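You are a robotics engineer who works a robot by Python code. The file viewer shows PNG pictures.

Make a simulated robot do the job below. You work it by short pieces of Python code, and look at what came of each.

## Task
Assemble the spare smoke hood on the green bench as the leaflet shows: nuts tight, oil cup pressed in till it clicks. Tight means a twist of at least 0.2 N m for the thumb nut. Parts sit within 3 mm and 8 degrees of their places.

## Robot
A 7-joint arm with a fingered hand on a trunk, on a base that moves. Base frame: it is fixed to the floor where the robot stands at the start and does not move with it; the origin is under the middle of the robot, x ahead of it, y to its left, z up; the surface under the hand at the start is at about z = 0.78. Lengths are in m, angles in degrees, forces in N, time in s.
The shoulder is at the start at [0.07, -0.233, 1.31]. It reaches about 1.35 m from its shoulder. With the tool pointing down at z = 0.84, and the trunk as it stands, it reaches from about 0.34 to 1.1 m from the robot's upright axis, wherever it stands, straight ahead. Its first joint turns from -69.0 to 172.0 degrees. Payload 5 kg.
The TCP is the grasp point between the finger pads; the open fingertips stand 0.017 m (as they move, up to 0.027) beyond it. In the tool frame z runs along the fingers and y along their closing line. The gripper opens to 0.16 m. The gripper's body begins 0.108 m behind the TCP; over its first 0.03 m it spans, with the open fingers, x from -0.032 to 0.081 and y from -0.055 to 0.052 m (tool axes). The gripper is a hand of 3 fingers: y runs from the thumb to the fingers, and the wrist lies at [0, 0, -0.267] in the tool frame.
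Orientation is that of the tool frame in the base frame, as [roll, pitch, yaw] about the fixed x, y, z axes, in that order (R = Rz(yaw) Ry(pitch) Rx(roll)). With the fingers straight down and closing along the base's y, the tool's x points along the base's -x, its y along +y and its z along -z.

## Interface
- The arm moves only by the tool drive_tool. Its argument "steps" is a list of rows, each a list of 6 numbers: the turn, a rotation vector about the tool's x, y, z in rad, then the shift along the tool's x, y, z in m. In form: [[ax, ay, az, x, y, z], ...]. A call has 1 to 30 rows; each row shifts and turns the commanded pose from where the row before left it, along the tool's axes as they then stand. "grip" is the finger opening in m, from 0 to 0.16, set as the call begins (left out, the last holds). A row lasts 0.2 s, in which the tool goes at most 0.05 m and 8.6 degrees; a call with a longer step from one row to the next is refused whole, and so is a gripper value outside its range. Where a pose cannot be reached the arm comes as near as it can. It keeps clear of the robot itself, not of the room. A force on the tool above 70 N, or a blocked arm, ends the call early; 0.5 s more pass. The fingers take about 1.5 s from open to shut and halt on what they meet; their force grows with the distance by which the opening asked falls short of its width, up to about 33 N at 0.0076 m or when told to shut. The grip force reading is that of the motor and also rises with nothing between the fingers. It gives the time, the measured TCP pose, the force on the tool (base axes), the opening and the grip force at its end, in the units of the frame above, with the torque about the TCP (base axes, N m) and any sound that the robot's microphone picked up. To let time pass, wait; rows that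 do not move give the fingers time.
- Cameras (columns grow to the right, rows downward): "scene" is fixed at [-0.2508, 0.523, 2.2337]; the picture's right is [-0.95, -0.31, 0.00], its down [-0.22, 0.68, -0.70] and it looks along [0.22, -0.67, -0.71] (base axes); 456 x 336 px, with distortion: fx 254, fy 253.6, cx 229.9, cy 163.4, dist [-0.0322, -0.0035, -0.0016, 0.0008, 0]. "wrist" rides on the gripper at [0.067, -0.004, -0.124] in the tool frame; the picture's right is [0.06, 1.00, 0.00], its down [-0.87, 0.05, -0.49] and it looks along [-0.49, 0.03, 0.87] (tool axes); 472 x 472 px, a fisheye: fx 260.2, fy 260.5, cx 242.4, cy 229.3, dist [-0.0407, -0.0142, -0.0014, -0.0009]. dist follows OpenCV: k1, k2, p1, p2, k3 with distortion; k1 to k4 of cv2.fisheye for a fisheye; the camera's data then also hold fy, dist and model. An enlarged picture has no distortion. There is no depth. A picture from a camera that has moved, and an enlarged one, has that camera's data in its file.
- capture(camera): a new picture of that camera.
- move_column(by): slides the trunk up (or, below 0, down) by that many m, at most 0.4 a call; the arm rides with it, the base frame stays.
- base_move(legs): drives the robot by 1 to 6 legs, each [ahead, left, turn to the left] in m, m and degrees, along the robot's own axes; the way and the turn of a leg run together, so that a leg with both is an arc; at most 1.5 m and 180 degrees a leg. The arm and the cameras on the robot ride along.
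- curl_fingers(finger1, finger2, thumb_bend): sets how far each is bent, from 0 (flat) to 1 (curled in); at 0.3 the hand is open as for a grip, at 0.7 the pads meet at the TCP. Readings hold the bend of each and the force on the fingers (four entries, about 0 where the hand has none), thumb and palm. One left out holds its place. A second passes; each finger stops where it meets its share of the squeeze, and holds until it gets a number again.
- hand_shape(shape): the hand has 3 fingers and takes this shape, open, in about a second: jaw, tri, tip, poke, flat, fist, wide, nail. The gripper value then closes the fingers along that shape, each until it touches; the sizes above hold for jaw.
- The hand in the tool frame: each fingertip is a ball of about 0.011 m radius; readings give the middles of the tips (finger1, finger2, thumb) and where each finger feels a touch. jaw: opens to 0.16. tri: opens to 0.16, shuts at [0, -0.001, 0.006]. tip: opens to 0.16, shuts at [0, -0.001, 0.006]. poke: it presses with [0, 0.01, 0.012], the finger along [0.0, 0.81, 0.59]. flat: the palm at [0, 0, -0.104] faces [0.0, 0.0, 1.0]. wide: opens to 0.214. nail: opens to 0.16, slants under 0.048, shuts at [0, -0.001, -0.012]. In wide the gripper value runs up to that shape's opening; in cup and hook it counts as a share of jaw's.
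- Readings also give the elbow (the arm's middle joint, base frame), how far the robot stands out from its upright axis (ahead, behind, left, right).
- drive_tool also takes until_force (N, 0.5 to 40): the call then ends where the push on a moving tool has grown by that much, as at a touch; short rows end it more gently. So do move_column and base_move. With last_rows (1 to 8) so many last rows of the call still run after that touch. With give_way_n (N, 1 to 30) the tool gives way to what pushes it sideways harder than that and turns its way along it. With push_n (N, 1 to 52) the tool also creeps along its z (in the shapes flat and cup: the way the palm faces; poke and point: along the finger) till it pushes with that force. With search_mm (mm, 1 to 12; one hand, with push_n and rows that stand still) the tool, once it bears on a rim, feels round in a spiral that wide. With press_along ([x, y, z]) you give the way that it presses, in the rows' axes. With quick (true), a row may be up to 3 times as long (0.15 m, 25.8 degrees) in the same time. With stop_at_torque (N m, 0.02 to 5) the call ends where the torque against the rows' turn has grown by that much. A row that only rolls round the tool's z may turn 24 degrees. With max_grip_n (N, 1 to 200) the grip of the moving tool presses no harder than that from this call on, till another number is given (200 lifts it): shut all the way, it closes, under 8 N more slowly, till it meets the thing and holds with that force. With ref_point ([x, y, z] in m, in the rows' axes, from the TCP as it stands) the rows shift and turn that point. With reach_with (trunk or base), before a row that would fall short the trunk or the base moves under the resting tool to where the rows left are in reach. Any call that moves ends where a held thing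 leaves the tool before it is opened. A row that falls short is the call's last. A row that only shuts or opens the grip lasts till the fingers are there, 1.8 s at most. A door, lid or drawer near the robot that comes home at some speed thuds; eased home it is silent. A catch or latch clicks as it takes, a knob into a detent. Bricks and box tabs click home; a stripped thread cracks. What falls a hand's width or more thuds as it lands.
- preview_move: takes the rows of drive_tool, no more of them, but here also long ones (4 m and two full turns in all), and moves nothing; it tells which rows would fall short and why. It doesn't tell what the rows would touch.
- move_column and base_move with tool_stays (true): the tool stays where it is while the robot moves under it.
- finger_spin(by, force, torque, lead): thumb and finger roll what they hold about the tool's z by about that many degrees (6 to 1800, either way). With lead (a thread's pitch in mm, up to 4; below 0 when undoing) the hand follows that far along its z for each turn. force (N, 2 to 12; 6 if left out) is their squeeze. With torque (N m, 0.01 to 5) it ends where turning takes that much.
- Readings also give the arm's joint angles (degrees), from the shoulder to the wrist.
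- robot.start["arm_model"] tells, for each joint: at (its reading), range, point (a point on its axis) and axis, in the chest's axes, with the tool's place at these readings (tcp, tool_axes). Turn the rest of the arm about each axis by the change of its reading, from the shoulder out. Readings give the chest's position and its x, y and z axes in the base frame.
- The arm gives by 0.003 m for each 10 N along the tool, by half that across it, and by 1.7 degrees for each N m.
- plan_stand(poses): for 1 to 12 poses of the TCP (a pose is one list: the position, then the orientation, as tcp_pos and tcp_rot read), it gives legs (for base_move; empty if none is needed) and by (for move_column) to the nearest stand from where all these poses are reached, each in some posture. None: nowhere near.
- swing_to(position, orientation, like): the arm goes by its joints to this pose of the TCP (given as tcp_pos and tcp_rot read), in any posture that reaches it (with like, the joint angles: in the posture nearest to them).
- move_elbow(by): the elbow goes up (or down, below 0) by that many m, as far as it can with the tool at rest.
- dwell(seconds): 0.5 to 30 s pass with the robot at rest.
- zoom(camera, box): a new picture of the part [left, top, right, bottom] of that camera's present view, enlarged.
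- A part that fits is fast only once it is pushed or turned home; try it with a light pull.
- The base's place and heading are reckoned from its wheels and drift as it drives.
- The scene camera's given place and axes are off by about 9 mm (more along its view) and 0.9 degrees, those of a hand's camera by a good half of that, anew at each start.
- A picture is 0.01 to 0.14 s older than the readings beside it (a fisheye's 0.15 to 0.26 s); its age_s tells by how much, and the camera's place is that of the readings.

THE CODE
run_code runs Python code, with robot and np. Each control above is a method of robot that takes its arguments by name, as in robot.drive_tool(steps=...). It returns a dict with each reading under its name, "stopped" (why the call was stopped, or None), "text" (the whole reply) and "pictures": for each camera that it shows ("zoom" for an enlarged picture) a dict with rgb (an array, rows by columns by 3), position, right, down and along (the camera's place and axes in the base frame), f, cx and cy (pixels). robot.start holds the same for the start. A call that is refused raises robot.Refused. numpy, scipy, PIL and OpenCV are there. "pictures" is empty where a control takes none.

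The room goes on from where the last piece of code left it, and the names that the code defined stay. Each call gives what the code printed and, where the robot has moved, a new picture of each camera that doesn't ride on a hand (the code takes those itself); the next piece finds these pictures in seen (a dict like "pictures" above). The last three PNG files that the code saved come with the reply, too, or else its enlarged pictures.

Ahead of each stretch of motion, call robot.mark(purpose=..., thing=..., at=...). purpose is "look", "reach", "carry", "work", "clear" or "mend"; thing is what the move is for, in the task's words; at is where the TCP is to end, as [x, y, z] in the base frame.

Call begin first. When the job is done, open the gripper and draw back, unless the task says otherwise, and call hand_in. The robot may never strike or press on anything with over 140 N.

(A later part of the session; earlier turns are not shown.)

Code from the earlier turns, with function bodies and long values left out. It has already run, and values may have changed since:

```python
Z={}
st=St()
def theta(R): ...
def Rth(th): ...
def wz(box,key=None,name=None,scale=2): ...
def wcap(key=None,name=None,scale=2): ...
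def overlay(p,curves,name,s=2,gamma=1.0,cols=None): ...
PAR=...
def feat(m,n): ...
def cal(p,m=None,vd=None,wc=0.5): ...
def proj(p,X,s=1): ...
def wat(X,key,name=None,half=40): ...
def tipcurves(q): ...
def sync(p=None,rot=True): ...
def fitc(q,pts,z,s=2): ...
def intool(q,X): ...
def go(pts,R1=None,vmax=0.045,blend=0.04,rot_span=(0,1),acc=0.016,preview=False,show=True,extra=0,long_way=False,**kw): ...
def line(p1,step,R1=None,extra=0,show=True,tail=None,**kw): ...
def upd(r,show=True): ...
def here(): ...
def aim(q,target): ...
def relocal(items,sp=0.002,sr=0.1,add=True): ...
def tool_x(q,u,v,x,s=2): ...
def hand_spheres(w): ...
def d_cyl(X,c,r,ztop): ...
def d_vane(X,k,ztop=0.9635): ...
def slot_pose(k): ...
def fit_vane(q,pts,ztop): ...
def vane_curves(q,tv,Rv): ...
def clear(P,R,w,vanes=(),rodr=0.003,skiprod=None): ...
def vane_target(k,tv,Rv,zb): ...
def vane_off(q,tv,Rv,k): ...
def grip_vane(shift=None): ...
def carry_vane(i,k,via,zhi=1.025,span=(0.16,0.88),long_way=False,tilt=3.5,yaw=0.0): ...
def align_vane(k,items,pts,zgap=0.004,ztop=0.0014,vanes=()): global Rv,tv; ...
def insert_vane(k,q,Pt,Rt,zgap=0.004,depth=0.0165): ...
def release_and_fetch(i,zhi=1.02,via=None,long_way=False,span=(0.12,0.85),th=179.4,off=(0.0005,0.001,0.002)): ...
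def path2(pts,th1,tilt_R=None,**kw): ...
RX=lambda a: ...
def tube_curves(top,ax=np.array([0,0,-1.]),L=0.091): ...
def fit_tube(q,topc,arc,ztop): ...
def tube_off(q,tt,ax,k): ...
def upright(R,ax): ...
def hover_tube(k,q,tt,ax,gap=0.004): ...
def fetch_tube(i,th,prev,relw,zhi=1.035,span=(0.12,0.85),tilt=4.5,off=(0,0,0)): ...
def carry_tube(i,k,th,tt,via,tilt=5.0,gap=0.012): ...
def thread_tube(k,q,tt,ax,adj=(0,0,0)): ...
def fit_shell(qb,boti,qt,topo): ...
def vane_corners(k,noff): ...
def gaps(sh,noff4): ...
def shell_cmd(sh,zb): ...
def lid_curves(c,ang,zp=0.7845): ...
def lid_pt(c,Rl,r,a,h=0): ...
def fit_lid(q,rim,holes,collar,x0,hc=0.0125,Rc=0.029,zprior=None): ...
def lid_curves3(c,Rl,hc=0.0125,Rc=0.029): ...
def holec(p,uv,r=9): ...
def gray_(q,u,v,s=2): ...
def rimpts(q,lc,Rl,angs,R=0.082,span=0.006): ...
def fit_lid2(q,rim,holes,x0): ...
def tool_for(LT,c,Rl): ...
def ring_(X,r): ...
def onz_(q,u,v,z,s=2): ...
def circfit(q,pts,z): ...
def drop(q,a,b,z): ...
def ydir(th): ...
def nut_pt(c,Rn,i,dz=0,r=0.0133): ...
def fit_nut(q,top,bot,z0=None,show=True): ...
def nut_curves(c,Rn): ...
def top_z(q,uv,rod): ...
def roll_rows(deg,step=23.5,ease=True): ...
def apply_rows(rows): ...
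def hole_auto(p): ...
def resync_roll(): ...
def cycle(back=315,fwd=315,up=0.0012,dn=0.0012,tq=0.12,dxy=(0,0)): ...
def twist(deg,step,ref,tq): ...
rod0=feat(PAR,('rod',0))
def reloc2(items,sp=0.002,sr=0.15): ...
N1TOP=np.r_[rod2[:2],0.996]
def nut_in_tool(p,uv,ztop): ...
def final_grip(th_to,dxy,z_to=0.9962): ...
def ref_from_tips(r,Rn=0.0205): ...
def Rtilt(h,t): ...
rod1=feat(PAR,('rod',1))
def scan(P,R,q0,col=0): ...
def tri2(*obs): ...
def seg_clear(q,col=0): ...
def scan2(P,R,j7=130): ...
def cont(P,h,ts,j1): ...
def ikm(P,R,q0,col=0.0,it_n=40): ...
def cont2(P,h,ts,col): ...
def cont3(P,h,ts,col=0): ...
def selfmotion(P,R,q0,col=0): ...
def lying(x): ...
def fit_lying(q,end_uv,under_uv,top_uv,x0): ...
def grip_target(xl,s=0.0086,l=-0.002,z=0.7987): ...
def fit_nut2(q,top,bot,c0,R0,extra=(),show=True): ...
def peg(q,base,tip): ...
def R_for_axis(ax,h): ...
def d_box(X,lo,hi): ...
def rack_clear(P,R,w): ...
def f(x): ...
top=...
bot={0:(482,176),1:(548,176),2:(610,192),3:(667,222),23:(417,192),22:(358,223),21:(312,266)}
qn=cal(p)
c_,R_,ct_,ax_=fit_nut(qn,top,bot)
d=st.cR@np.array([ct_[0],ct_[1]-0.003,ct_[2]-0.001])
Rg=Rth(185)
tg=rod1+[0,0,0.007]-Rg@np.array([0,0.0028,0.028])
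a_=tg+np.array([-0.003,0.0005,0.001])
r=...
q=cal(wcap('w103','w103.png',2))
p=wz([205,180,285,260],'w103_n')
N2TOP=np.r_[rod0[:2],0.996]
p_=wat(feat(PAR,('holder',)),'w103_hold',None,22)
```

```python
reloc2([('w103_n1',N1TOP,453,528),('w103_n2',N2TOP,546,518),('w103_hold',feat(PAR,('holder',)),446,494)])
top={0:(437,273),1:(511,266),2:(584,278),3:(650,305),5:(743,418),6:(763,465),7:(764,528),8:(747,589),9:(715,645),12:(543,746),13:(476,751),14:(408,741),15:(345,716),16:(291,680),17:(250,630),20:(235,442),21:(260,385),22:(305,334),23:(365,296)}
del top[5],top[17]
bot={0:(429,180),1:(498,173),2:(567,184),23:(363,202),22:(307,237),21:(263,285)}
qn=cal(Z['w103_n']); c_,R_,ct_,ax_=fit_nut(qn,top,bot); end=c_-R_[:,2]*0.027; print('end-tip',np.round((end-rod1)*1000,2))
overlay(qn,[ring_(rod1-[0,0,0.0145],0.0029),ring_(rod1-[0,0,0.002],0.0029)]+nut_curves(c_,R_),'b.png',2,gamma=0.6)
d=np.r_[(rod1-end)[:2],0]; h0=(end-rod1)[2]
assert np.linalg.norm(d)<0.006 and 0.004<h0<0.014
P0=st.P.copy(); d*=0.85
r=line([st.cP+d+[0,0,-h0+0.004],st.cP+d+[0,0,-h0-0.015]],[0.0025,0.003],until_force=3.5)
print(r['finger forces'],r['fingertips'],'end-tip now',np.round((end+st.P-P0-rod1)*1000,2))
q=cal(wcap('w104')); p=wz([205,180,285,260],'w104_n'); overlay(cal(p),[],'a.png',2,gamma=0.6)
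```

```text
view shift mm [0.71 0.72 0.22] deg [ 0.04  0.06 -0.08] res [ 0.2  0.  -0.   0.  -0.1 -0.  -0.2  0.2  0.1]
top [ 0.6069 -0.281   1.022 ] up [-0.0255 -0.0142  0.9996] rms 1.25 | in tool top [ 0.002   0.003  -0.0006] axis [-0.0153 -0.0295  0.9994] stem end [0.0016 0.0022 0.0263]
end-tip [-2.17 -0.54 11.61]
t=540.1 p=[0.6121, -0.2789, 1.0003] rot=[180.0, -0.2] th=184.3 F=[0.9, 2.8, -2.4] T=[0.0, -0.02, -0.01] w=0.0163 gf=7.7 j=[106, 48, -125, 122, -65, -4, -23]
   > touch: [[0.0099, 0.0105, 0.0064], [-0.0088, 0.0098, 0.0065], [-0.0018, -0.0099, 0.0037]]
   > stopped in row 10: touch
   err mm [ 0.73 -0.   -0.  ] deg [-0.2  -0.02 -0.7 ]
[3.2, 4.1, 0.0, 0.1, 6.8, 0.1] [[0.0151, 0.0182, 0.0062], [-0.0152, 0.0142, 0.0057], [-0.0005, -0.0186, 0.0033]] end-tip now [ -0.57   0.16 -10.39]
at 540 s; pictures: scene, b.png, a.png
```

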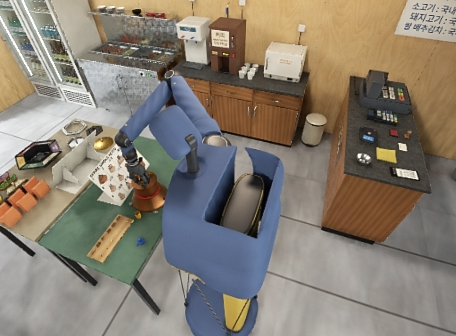

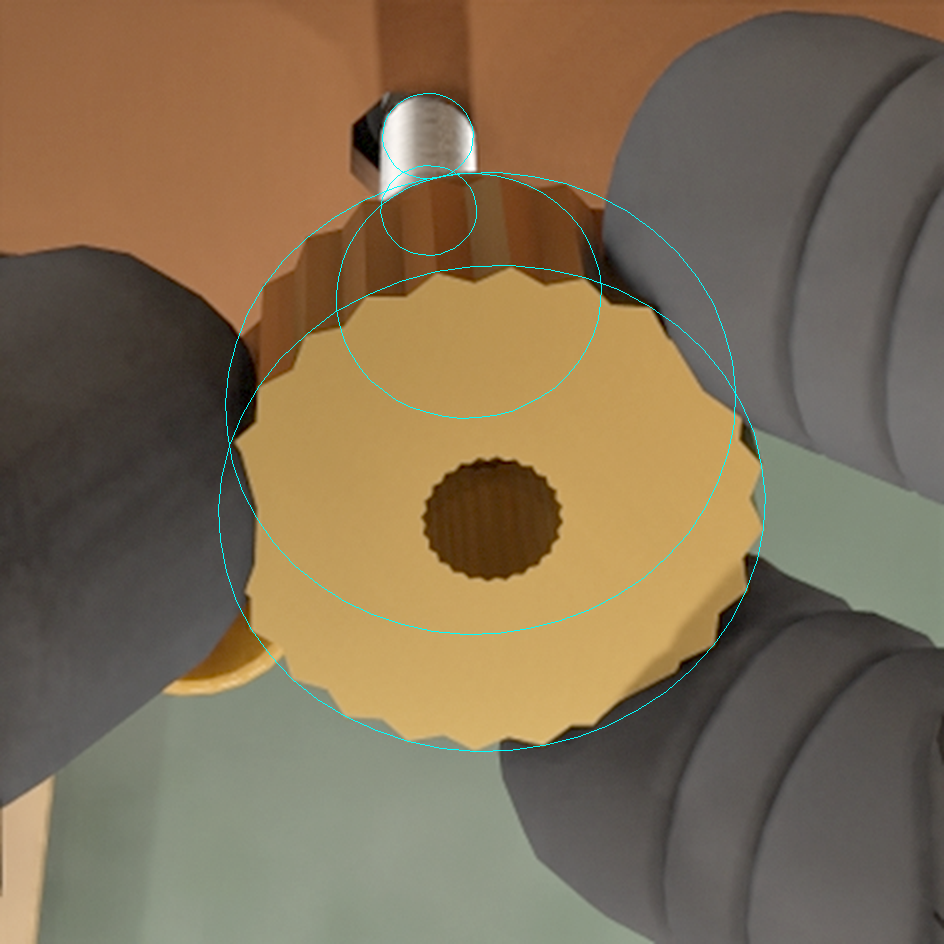

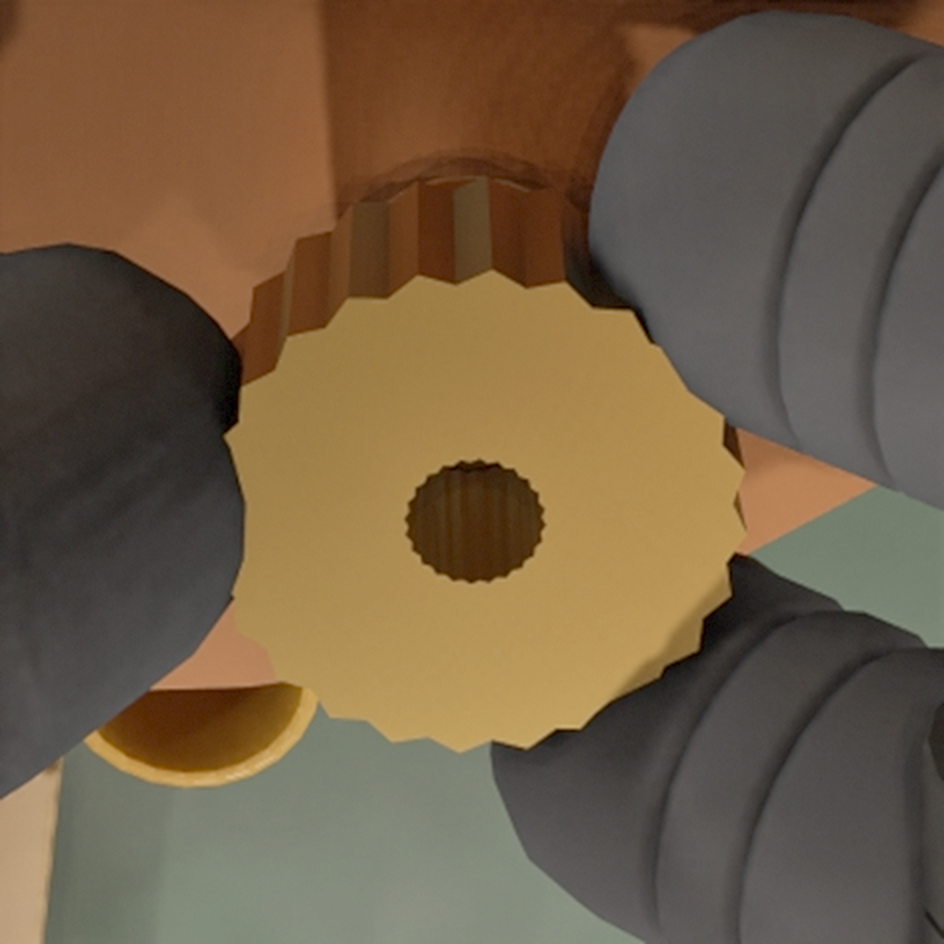

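```python
robot.mark(purpose='work',thing='thumb nut',at=[float(rod1[0]),float(rod1[1]),0.997])
dw=st.cR@np.array([0.0015,0.0019,0])
r=cycle(back=126,fwd=325,up=0.0014,dn=0.001,dxy=dw[:2])
p=wz([205,180,285,260],'w105_n'); overlay(cal(p),[],'a.png',2,gamma=0.5); print(r['fingertips'])
```

```text
t=542.6 p=[0.6108, -0.2804, 1.001] rot=[-180.0, 0.2] th=310.4 F=[0.2, 0.3, 1.1] T=[-0.01, 0.07, 0.03] w=0.0273 gf=0.0 j=[106, 48, -126, 123, -65, -3, -149]
t=547.5 p=[0.6111, -0.2799, 0.9996] rot=[-180.0, -0.2] th=345.4 F=[0.4, 2.3, 0.0] T=[0.01, -0.01, 0.05] w=0.0127 gf=7.5 j=[92, 53, -104, 123, -79, -6, 174]
   > touch: [[0.0088, 0.0067, 0.0075], [-0.0099, 0.0075, 0.0058], [0.0008, -0.0127, 0.0054]]
    [5.1, 3.3, 0.1, 0.0, 5.7, 0.0]
[[0.0144, 0.0129, 0.0066], [-0.0145, 0.0135, 0.0063], [0.0, -0.0219, 0.005]]
at 548 s; pictures: scene, a.png
```

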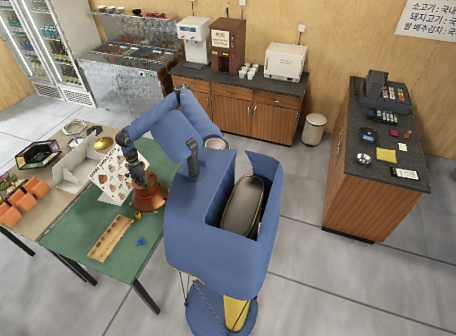

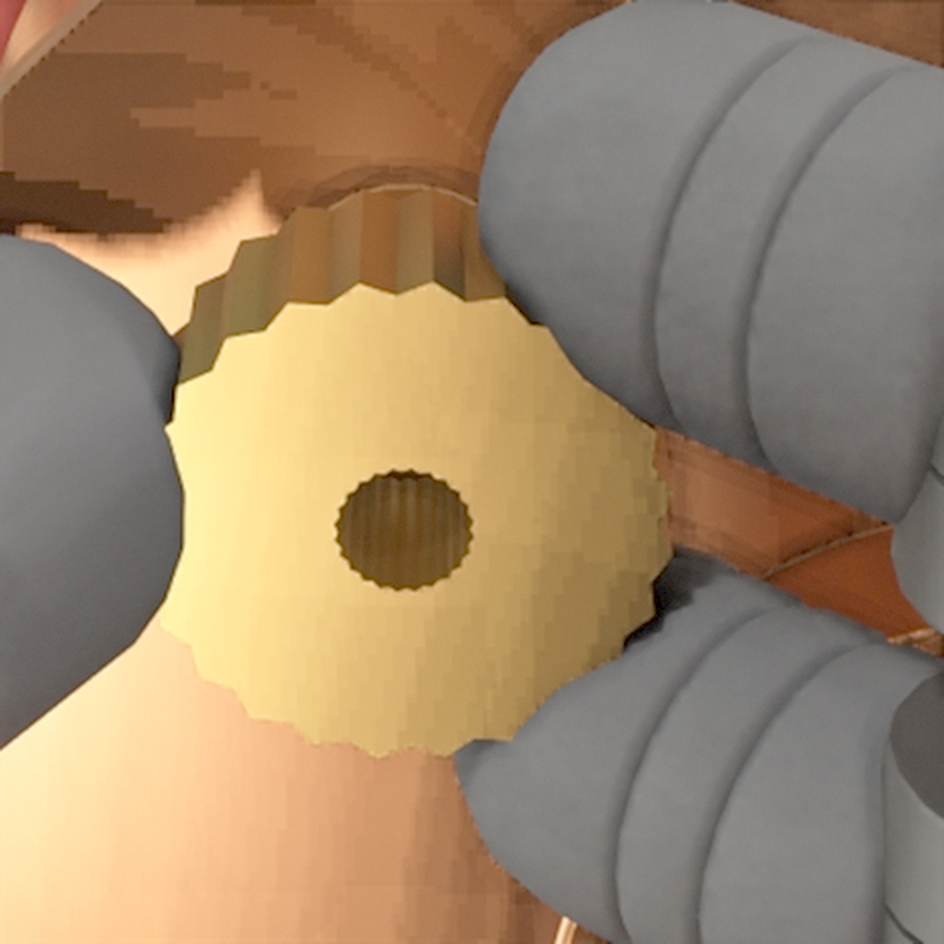

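```python
tot=325
for i in range(5):
    r=cycle(back=335 if i==0 else 325,fwd=325,up=0.0016 if i==0 else 0.0012,dxy=(-0.0004,0) if i==0 else (0,0))
    p=wz([205,180,285,260],'w106_n%d'%i)
    if r['stopped']: break
    tot+=325
print(tot,theta(st.R)%360)
overlay(cal(p),[],'a.png',2,gamma=0.7)
```

```text
t=553.5 p=[0.6105, -0.2799, 1.0028] rot=[179.8, 0.0] th=320.4 F=[-0.8, 0.0, -0.7] T=[-0.01, 0.0, 0.0] w=0.0276 gf=0.2 j=[88, 53, -99, 122, -82, -7, -161]
t=557.9 p=[0.6107, -0.2794, 1.0028] rot=[-179.9, 0.2] th=355.5 F=[-2.4, 0.5, 0.2] T=[0.02, 0.02, 0.05] w=0.0158 gf=6.6 j=[83, 53, -93, 122, -85, -8, 163]
   > touch: [[0.0081, 0.0073, 0.0058], [-0.0097, 0.0085, 0.0068], [0.0009, -0.013, 0.0036]]
    [2.6, 3.2, 0.1, 0.0, 6.9, 0.0]
t=563.4 p=[0.6097, -0.2803, 1.0024] rot=[-180.0, 0.1] th=320.2 F=[-0.2, 0.1, -0.4] T=[-0.02, -0.01, 0.02] w=0.0288 gf=0.1 j=[90, 52, -104, 122, -79, -7, -161]
t=568.1 p=[0.61, -0.2807, 1.0021] rot=[-179.9, -0.2] th=355.4 F=[-0.1, 1.7, -0.1] T=[0.01, -0.07, 0.03] w=0.0147 gf=6.0 j=[82, 53, -92, 122, -85, -9, 163]
   > touch: [[0.0083, 0.0088, 0.0065], [-0.0097, 0.0081, 0.0063], [0.001, -0.0124, 0.0037]]
    [3.2, 4.1, 0.1, 0.1, 6.3, 0.0]
t=573.1 p=[0.6111, -0.2805, 1.0034] rot=[-179.8, 0.1] th=320.6 F=[-0.1, -0.4, -0.2] T=[0.01, 0.05, 0.0] w=0.0275 gf=0.0 j=[89, 52, -102, 122, -80, -7, -162]
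t=577.8 p=[0.6107, -0.2796, 1.0015] rot=[-179.7, -0.1] th=355.3 F=[0.5, 2.3, 0.2] T=[-0.03, 0.02, 0.03] w=0.0125 gf=5.9 j=[82, 53, -92, 122, -85, -9, 163]
   > touch: [[0.0088, 0.0068, 0.0057], [-0.0092, 0.0077, 0.0073], [-0.0001, -0.0122, 0.0053]]
    [4.2, 4.6, 0.1, 0.0, 6.6, 0.1]
t=583.0 p=[0.6104, -0.2801, 1.002] rot=[-179.9, 0.3] th=320.6 F=[-0.3, -0.5, 0.2] T=[-0.04, -0.01, 0.03] w=0.0281 gf=0.2 j=[89, 53, -102, 122, -80, -7, -162]
t=587.2 p=[0.6076, -0.2796, 1.0014] rot=[180.0, -0.5] th=73.7 F=[-1.1, 0.4, 1.3] T=[-0.01, 0.01, -0.06] w=0.0134 gf=8.1 j=[82, 53, -92, 122, -85, -8, 85]
   > touch: [[0.0094, 0.0056, 0.0056], [-0.0091, 0.0109, 0.007], [-0.001, -0.0114, 0.005]]
   > stopped in row 13: the torque grew by the amount asked; the commanded pose is now the measured one
    [3.6, 8.1, 0.1, 0.1, 7.5, 0.0]
1300 73.69999999999999
at 587 s; pictures: scene, a.png
```

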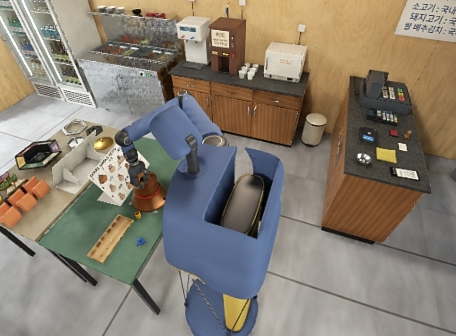

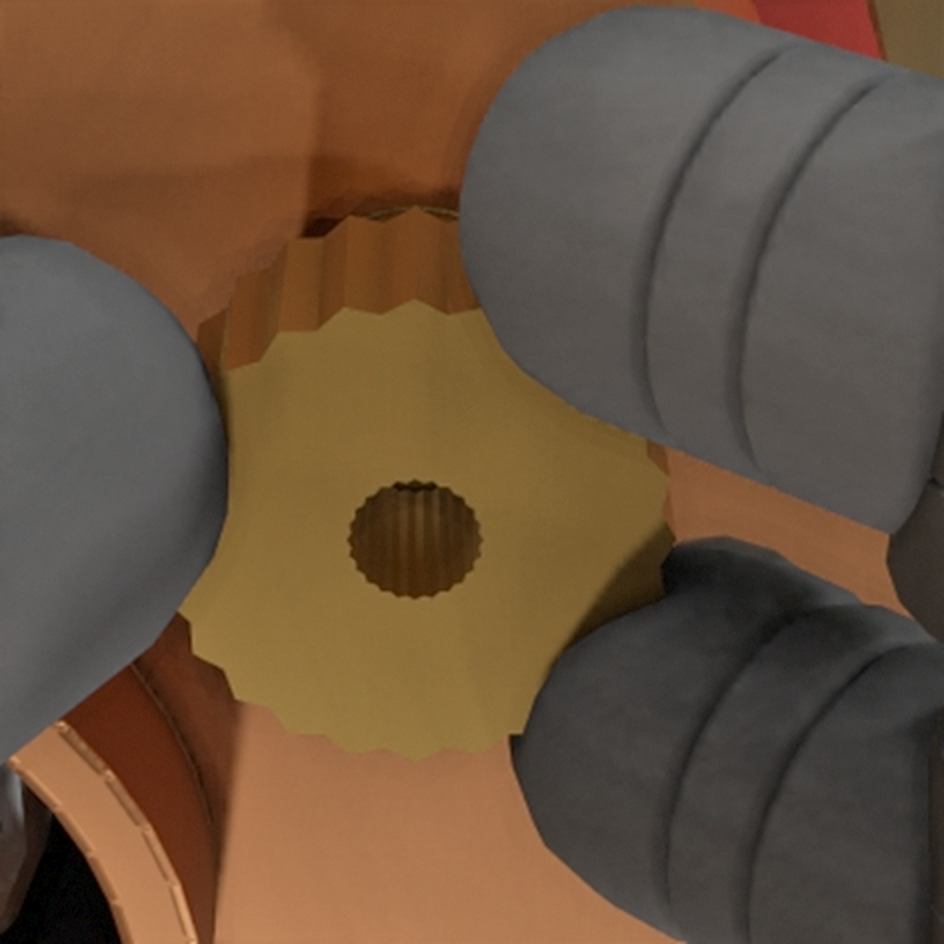

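```python
st.cP=st.P.copy(); st.cR=st.R.copy()
r=line([np.array([st.P[0]+0.002,st.P[1],0.9962])],0.002,R1=Rth(82),grip=0.026)
r=upd(robot.drive_tool(steps=[[0]*6]*2,grip=0.0,max_grip_n=22)); print(r['finger forces'],r['fingertips'])
if r['finger_force']<18: r=upd(robot.drive_tool(steps=[[0]*6]*2))
ref=ref_from_tips(r); print(ref)
p=wz([205,180,285,260],'w107_n'); overlay(cal(p),[],'a.png',2,gamma=0.6)
r=twist(69,3,ref,0.35)
p=wz([205,180,285,260],'w108_n'); overlay(cal(p),[],'b.png',2,gamma=0.6); q=wcap('w108','w108.png',2)
```

```text
t=588.3 p=[0.6101, -0.2796, 0.9964] rot=[-180.0, -0.1] th=81.8 F=[1.0, -0.2, 0.4] T=[0.02, -0.01, -0.01] w=0.0293 gf=0.1 j=[86, 53, -99, 122, -82, -8, 77]
   err mm [0.5 0.  0.2] deg [ 0.01  0.1  -0.2 ]
t=589.8 p=[0.6114, -0.2791, 0.9949] rot=[-179.9, -0.2] th=81.6 F=[0.0, -0.2, -0.3] T=[0.02, 0.02, -0.1] w=0.0146 gf=21.7 j=[86, 53, -99, 122, -81, -8, 77]
   > mean force: [-0.17, -0.26, 0.02]
   > touch: [[0.0104, 0.007, 0.0058], [-0.0077, 0.0082, 0.0057], [-0.0017, -0.0132, 0.0052]]
[7.6, 6.7, 0.0, 0.0, 14.3, 0.1] [[0.0149, 0.0129, 0.0059], [-0.0141, 0.0125, 0.0054], [-0.0008, -0.0221, 0.0047]]
[0.000598705289872313, -0.001706133515742723, 0.006]
t=596.2 p=[0.6109, -0.2792, 0.9951] rot=[179.7, -0.3] th=21.6 F=[-0.4, 2.2, 0.1] T=[0.02, -0.01, 0.21] w=0.0136 gf=21.6 j=[84, 53, -96, 122, -83, -9, 137]
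   > touch: [[0.0091, 0.0072, 0.0055], [-0.0102, 0.0083, 0.0057], [0.001, -0.0125, 0.0035]]
   > stopped in row 22: the torque grew by the amount asked; the commanded pose is now the measured one
[16.3, 12.0, 0.0, 0.0, 19.3, 0.0]
at 596 s; pictures: scene, a.png, b.png, w108.png
```

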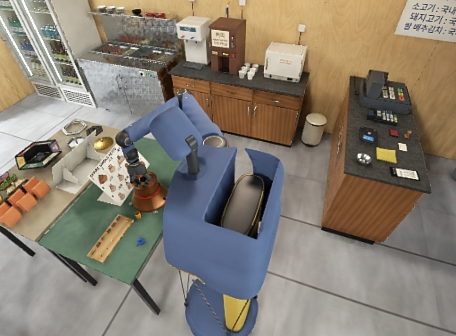

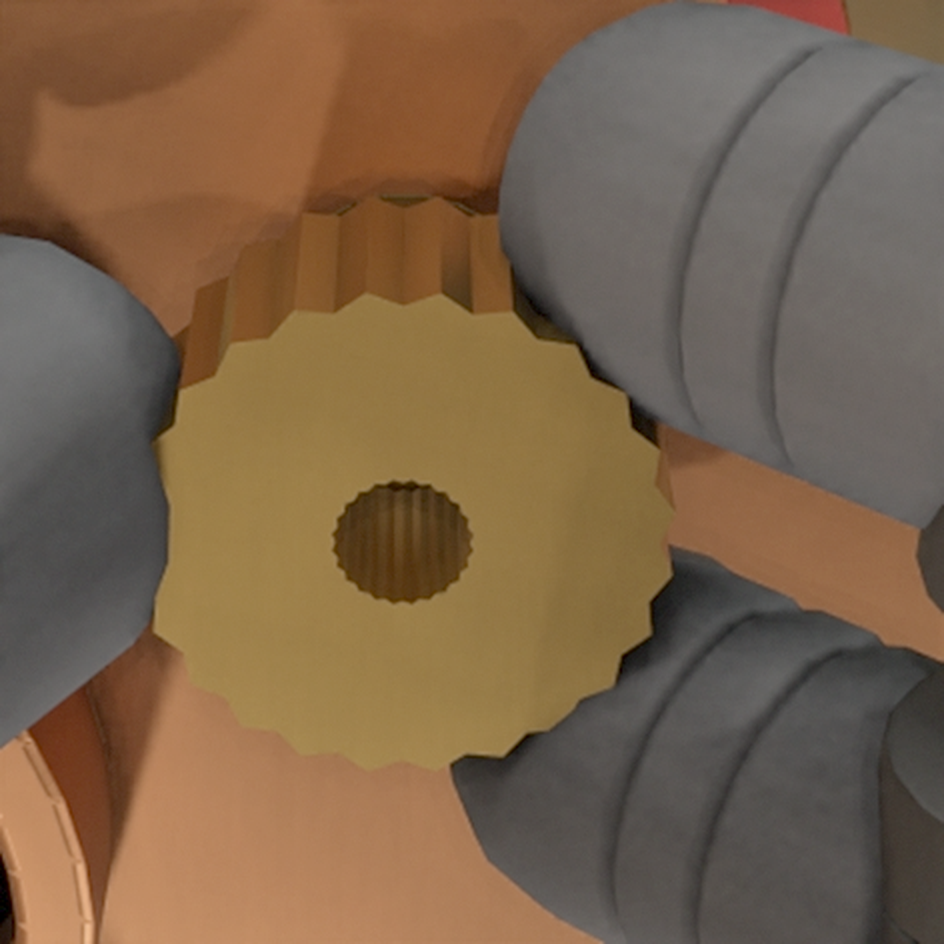

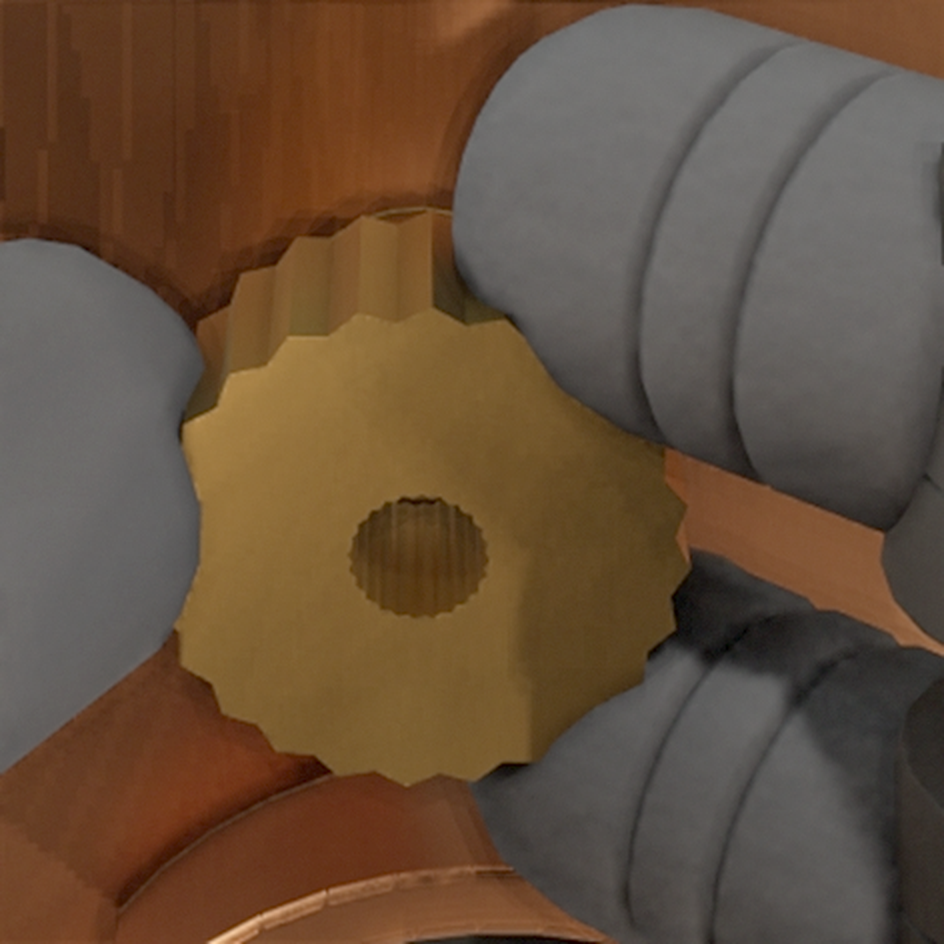

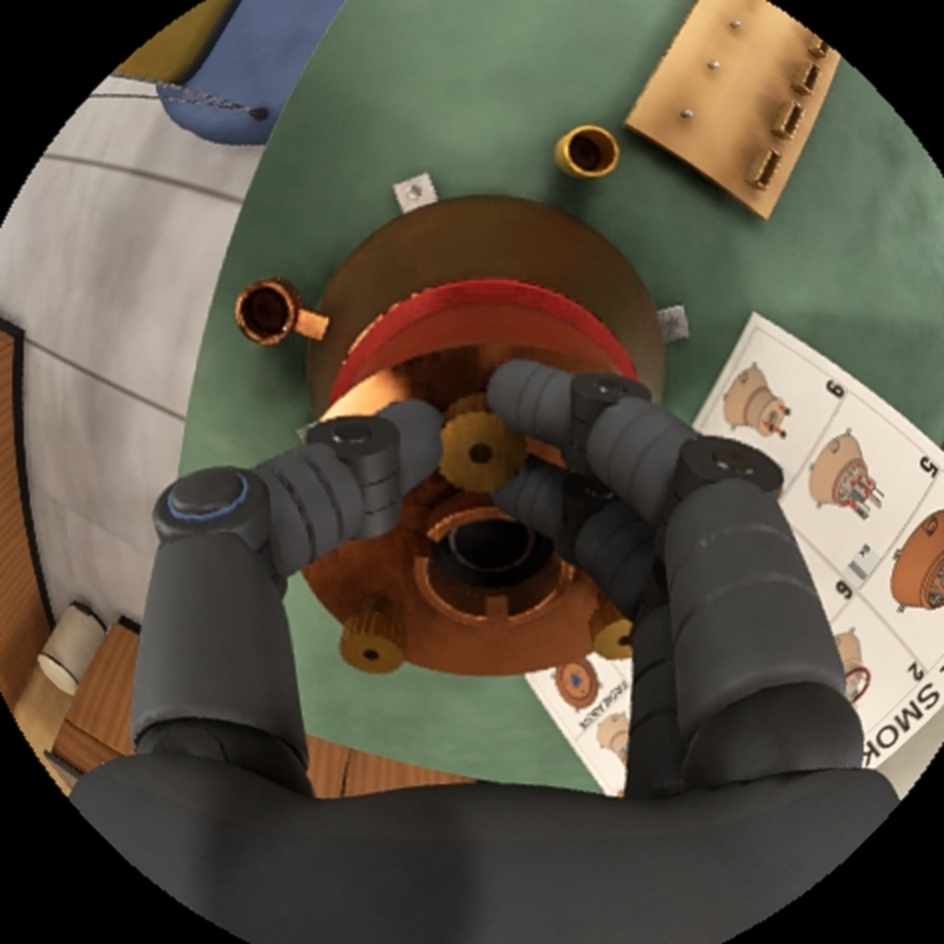

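```python
r=twist(9,3,ref,0.2)
p=wz([205,180,285,260],'w109_n'); overlay(cal(p),[],'b.png',2,gamma=0.6)
q=cal(wcap('w109'))
p_=wat(feat(PAR,('holder',)),'w109_hold',None,25); overlay(cal(p_),[feat(PAR,('holder',))[None]],'c.png',2)
p_=wat(feat(PAR,('pt','cup')),'w109_cup',None,25); overlay(cal(p_),[feat(PAR,('pt','cup'))[None]],'d.png',2)
wat(feat(PAR,('bolt','B')),'w109_B',None,20); wat(N1TOP,'w109_n1',None,25); wz([195,240,305,330],'w109_col')
```

```text
t=597.2 p=[0.6097, -0.2784, 0.9959] rot=[-180.0, -0.3] th=12.9 F=[-0.5, 3.1, 1.1] T=[-0.02, -0.01, 0.27] w=0.0137 gf=22.2 j=[86, 53, -98, 122, -81, -8, 146]
   > touch: [[0.0085, 0.0068, 0.0042], [-0.0103, 0.0082, 0.0064], [0.0012, -0.0127, 0.0056]]
[15.9, 14.0, 0.1, 0.1, 19.4, 0.1]
at 597 s; pictures: scene, b.png, c.png, d.png
```

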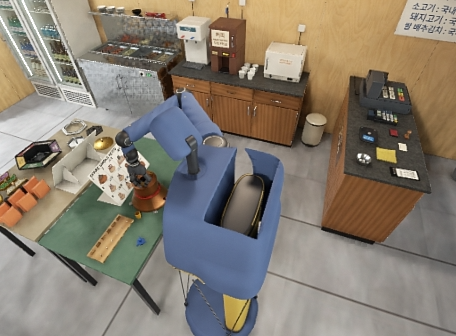

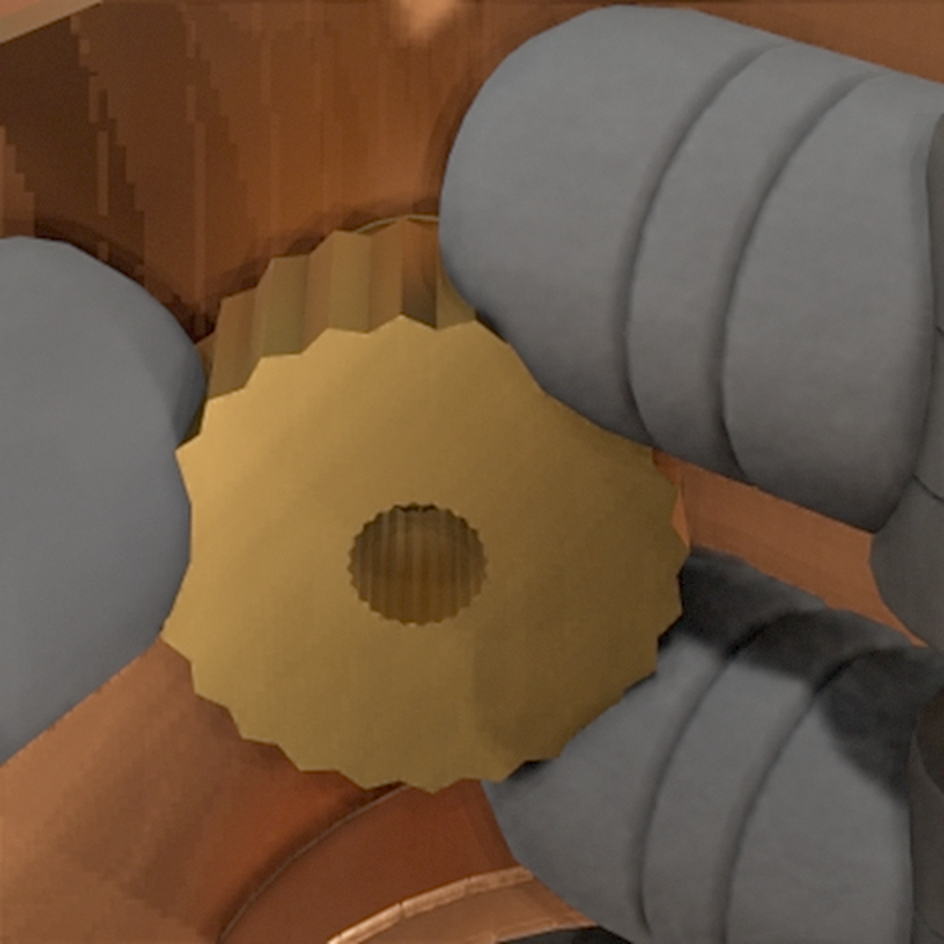

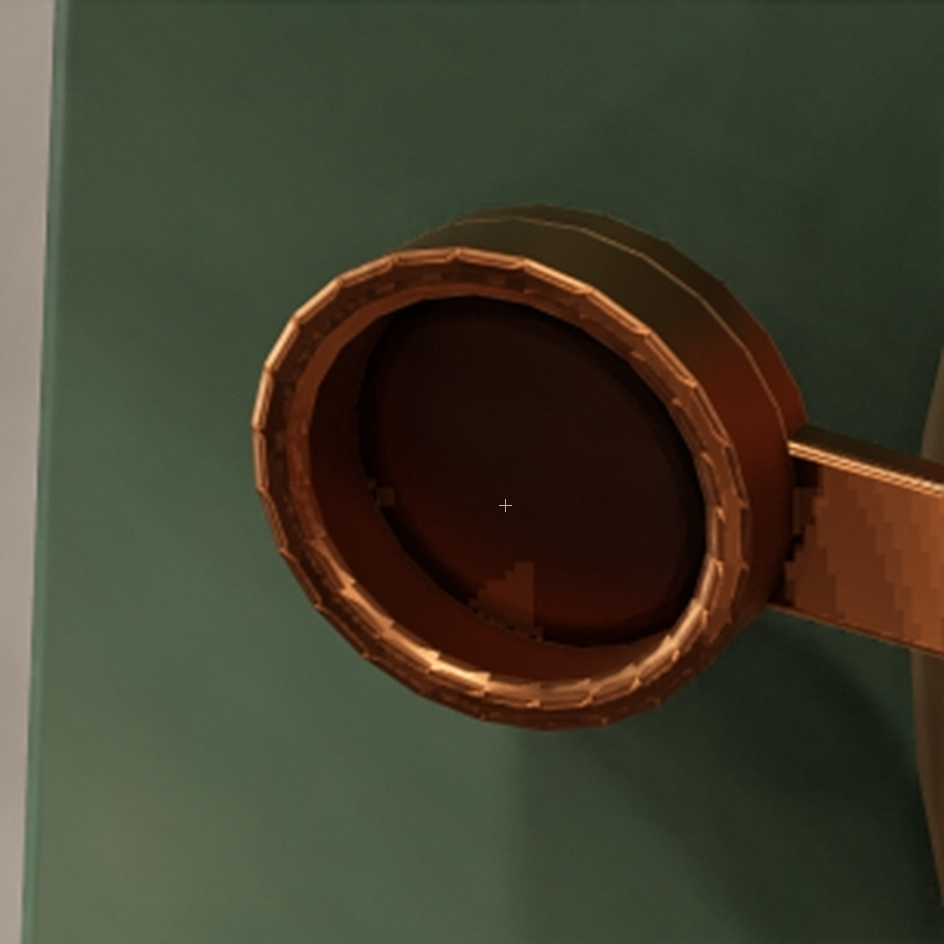

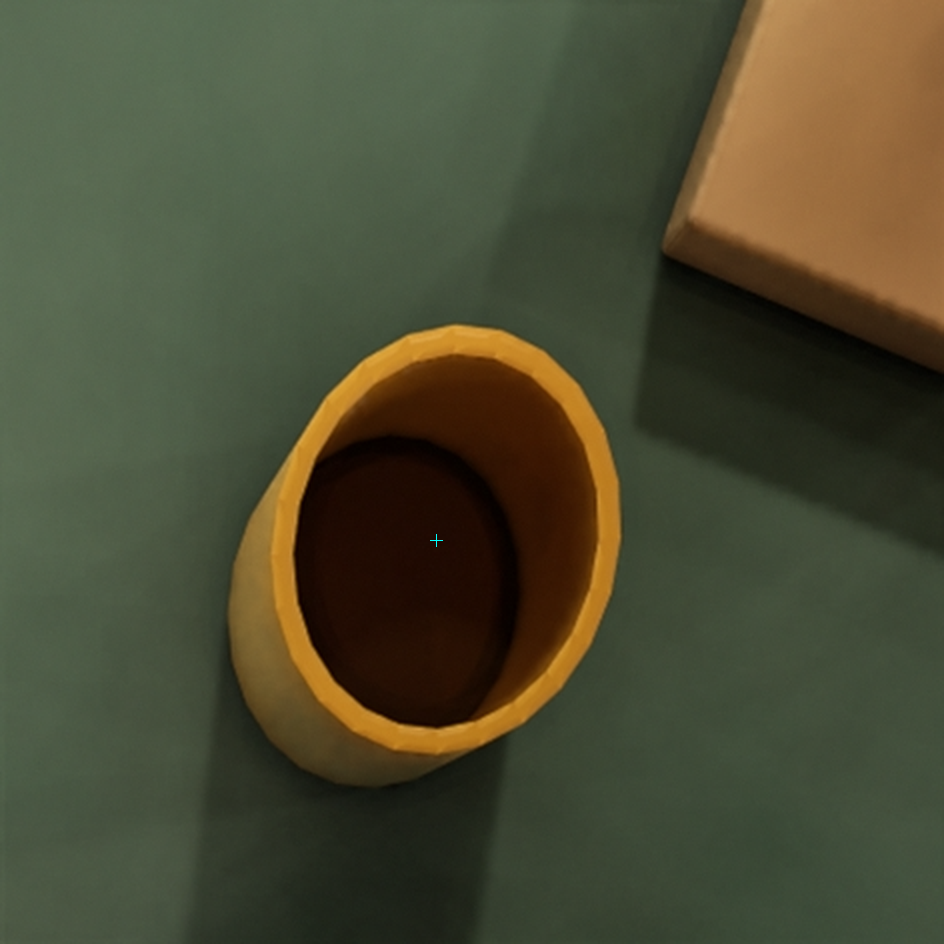

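```python
qh=cal(Z['w109_hold']); HOL=feat(PAR,('holder',)); print(HOL)
print('outer',circfit(qh,[(252,428),(447,247),(749,545),(548,730),(297,316),(660,330),(370,660),(690,685)],HOL[2]))
print('inner',circfit(qh,[(309,440),(470,296),(706,520),(560,679),(360,330),(640,368),(400,620)],HOL[2]-0.0015))
for dz in(0.012,0.015,0.018,0.021):
    print(dz,circfit(qh,[(358,440),(385,320),(380,510),(440,590),(520,635),(600,645)],HOL[2]-dz))
qc=cal(Z['w67_cup'])
print('cup',circfit(qc,[(485,254),(673,487),(392,792),(206,530),(600,303),(260,378),(640,625),(280,750)],0.8216))
print('cup base',circfit(qc,[(146,540),(160,465),(190,410),(160,635),(215,715)],0.781))
qc=cal(Z['w109_cup'])
print('cup',circfit(qc,[(460,324),(620,510),(430,754),(272,545),(570,380),(330,395),(560,685),(320,700)],0.8216))
overlay(cal(Z['w87_cap']),[],'a.png',2,gamma=0.8); overlay(cal(Z['w79_cap']),[],'b.png',2,gamma=0.8); overlay(cal(Z['w103_col']),[],'c.png',2,gamma=0.7)
```

```text
[ 0.4851 -0.3278  0.8306]
outer (array([ 0.4851, -0.327 ,  0.8306]), np.float64(0.020543076316962987))
inner (array([ 0.4849, -0.3271,  0.8291]), np.float64(0.016419964177879904))
0.012 (array([ 0.4845, -0.3275,  0.8186]), np.float64(0.016720886041130464))
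0.015 (array([ 0.4835, -0.3286,  0.8156]), np.float64(0.01688435170950079))
0.018 (array([ 0.4825, -0.3297,  0.8126]), np.float64(0.017047817377859976))
0.021 (array([ 0.4814, -0.3309,  0.8096]), np.float64(0.0172112830462297))
cup (array([ 0.6244, -0.1615,  0.8216]), np.float64(0.015953965579558256))
cup base (array([ 0.6242, -0.1615,  0.781 ]), np.float64(0.01595586204442245))
cup (array([ 0.6254, -0.1611,  0.8216]), np.float64(0.015878326244534446))
at 597 s; pictures: a.png, b.png, c.png
```

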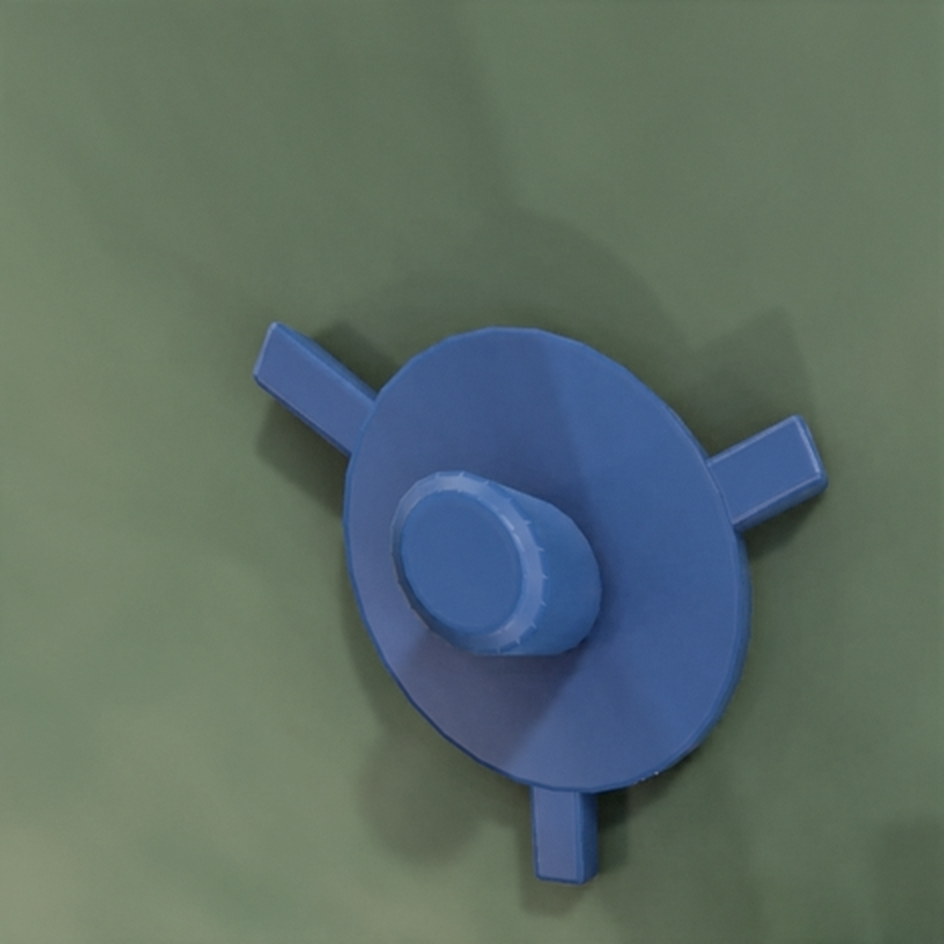

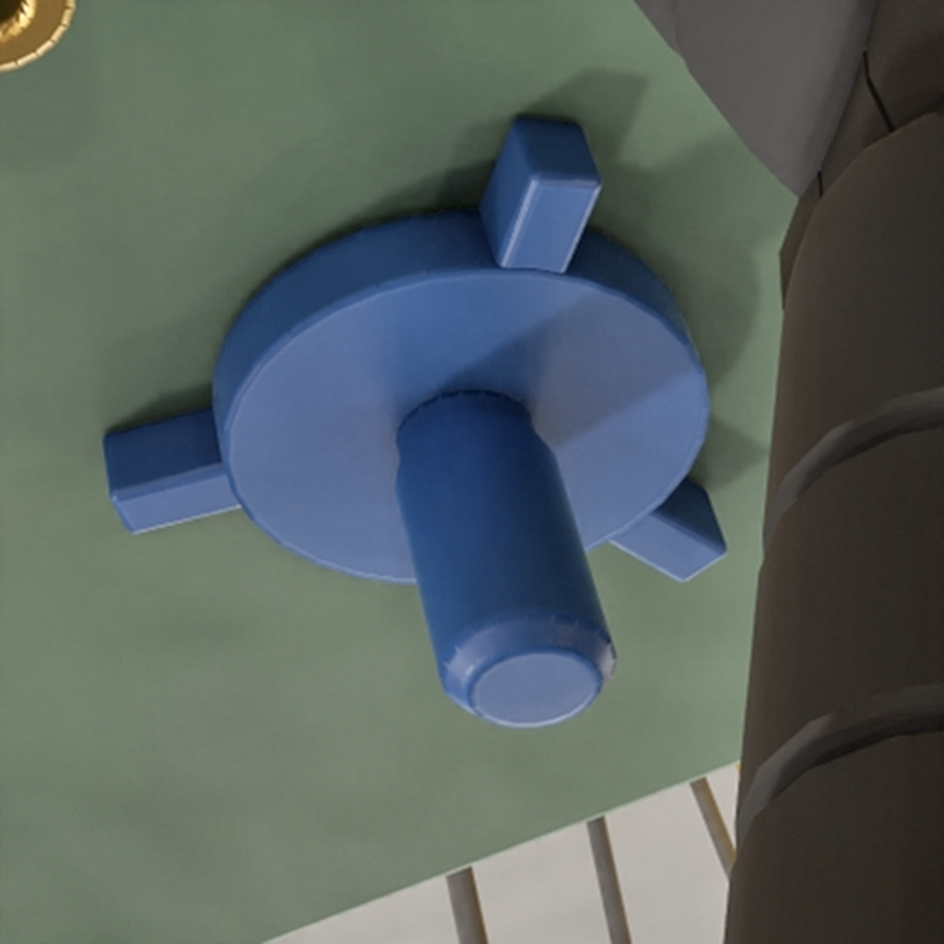

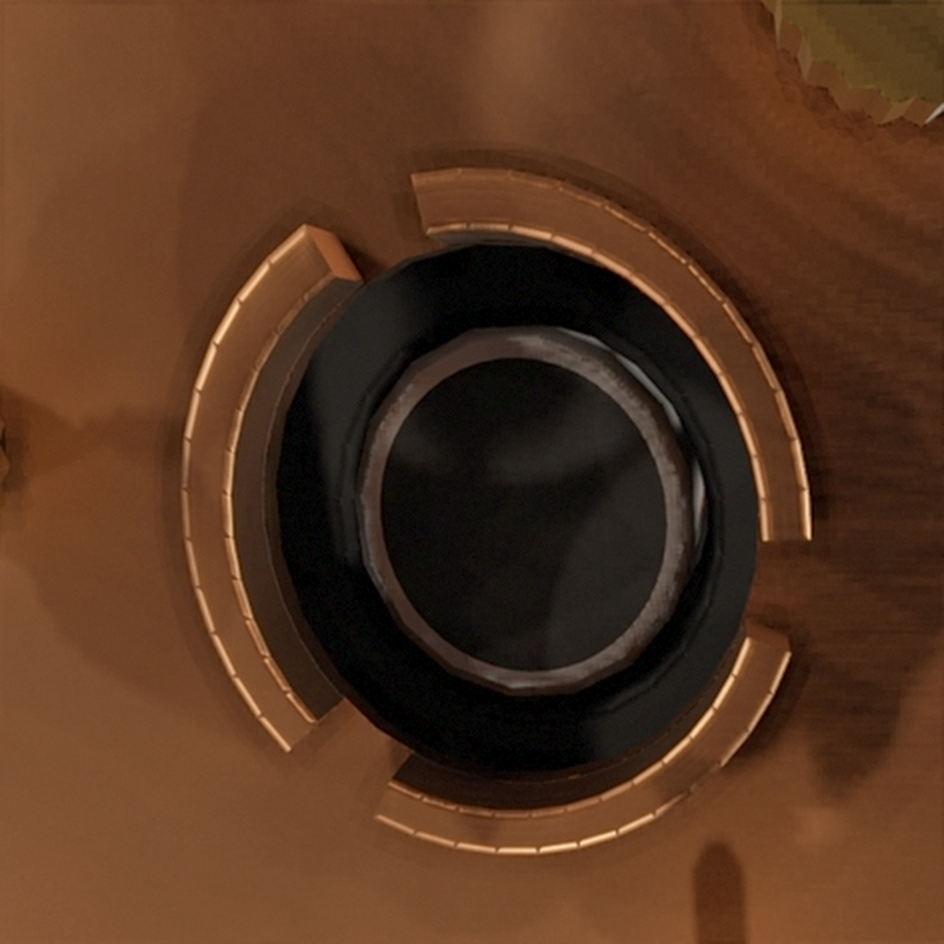

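```python
robot.mark(purpose='clear',thing='thumb nut',at=[0.61,-0.279,1.035])
r=line([st.cP+[0,0,0.001]],0.003,grip=0.03,extra=0,show=False)
tg=np.array([0.6246,-0.1613,0.8196])-0.0025*ydir(20); a_=tg+[0.0003,0,0.001]
robot.mark(purpose='reach',thing='oil cup',at=tg.tolist())
r=go([st.cP+[0,0,0.045],[a_[0],a_[1]-0.005,1.03],a_+[0,0,0.04],a_],20,blend=0.035,rot_span=(0.1,0.8),acc=0.012,grip=0.05,extra=2)
q=cal(wcap('w110','w110.png',2)); p=wz([195,165,295,265],'w110_c'); overlay(cal(p),[ring_(feat(PAR,('pt','cup')),0.016)],'a.png',2,gamma=0.8); print(q['tP'],tg)
```

```text
t=601.6 p=[0.6248, -0.1643, 0.8198] rot=[179.7, 0.2] th=19.3 F=[0.6, -0.4, 0.4] T=[0.02, -0.01, 0.02] w=0.0489 gf=0.0 j=[84, 36, -116, 110, -63, -16, 144]
   > mean force: [0.05, 0.07, -0.23]
   err mm [ 2.25 -2.14 -0.8 ] deg [-0.09 -0.35 -0.7 ]
[ 0.6244 -0.1637  0.8203] [ 0.6223 -0.1622  0.8196]
at 602 s; pictures: scene, w110.png, a.png
```

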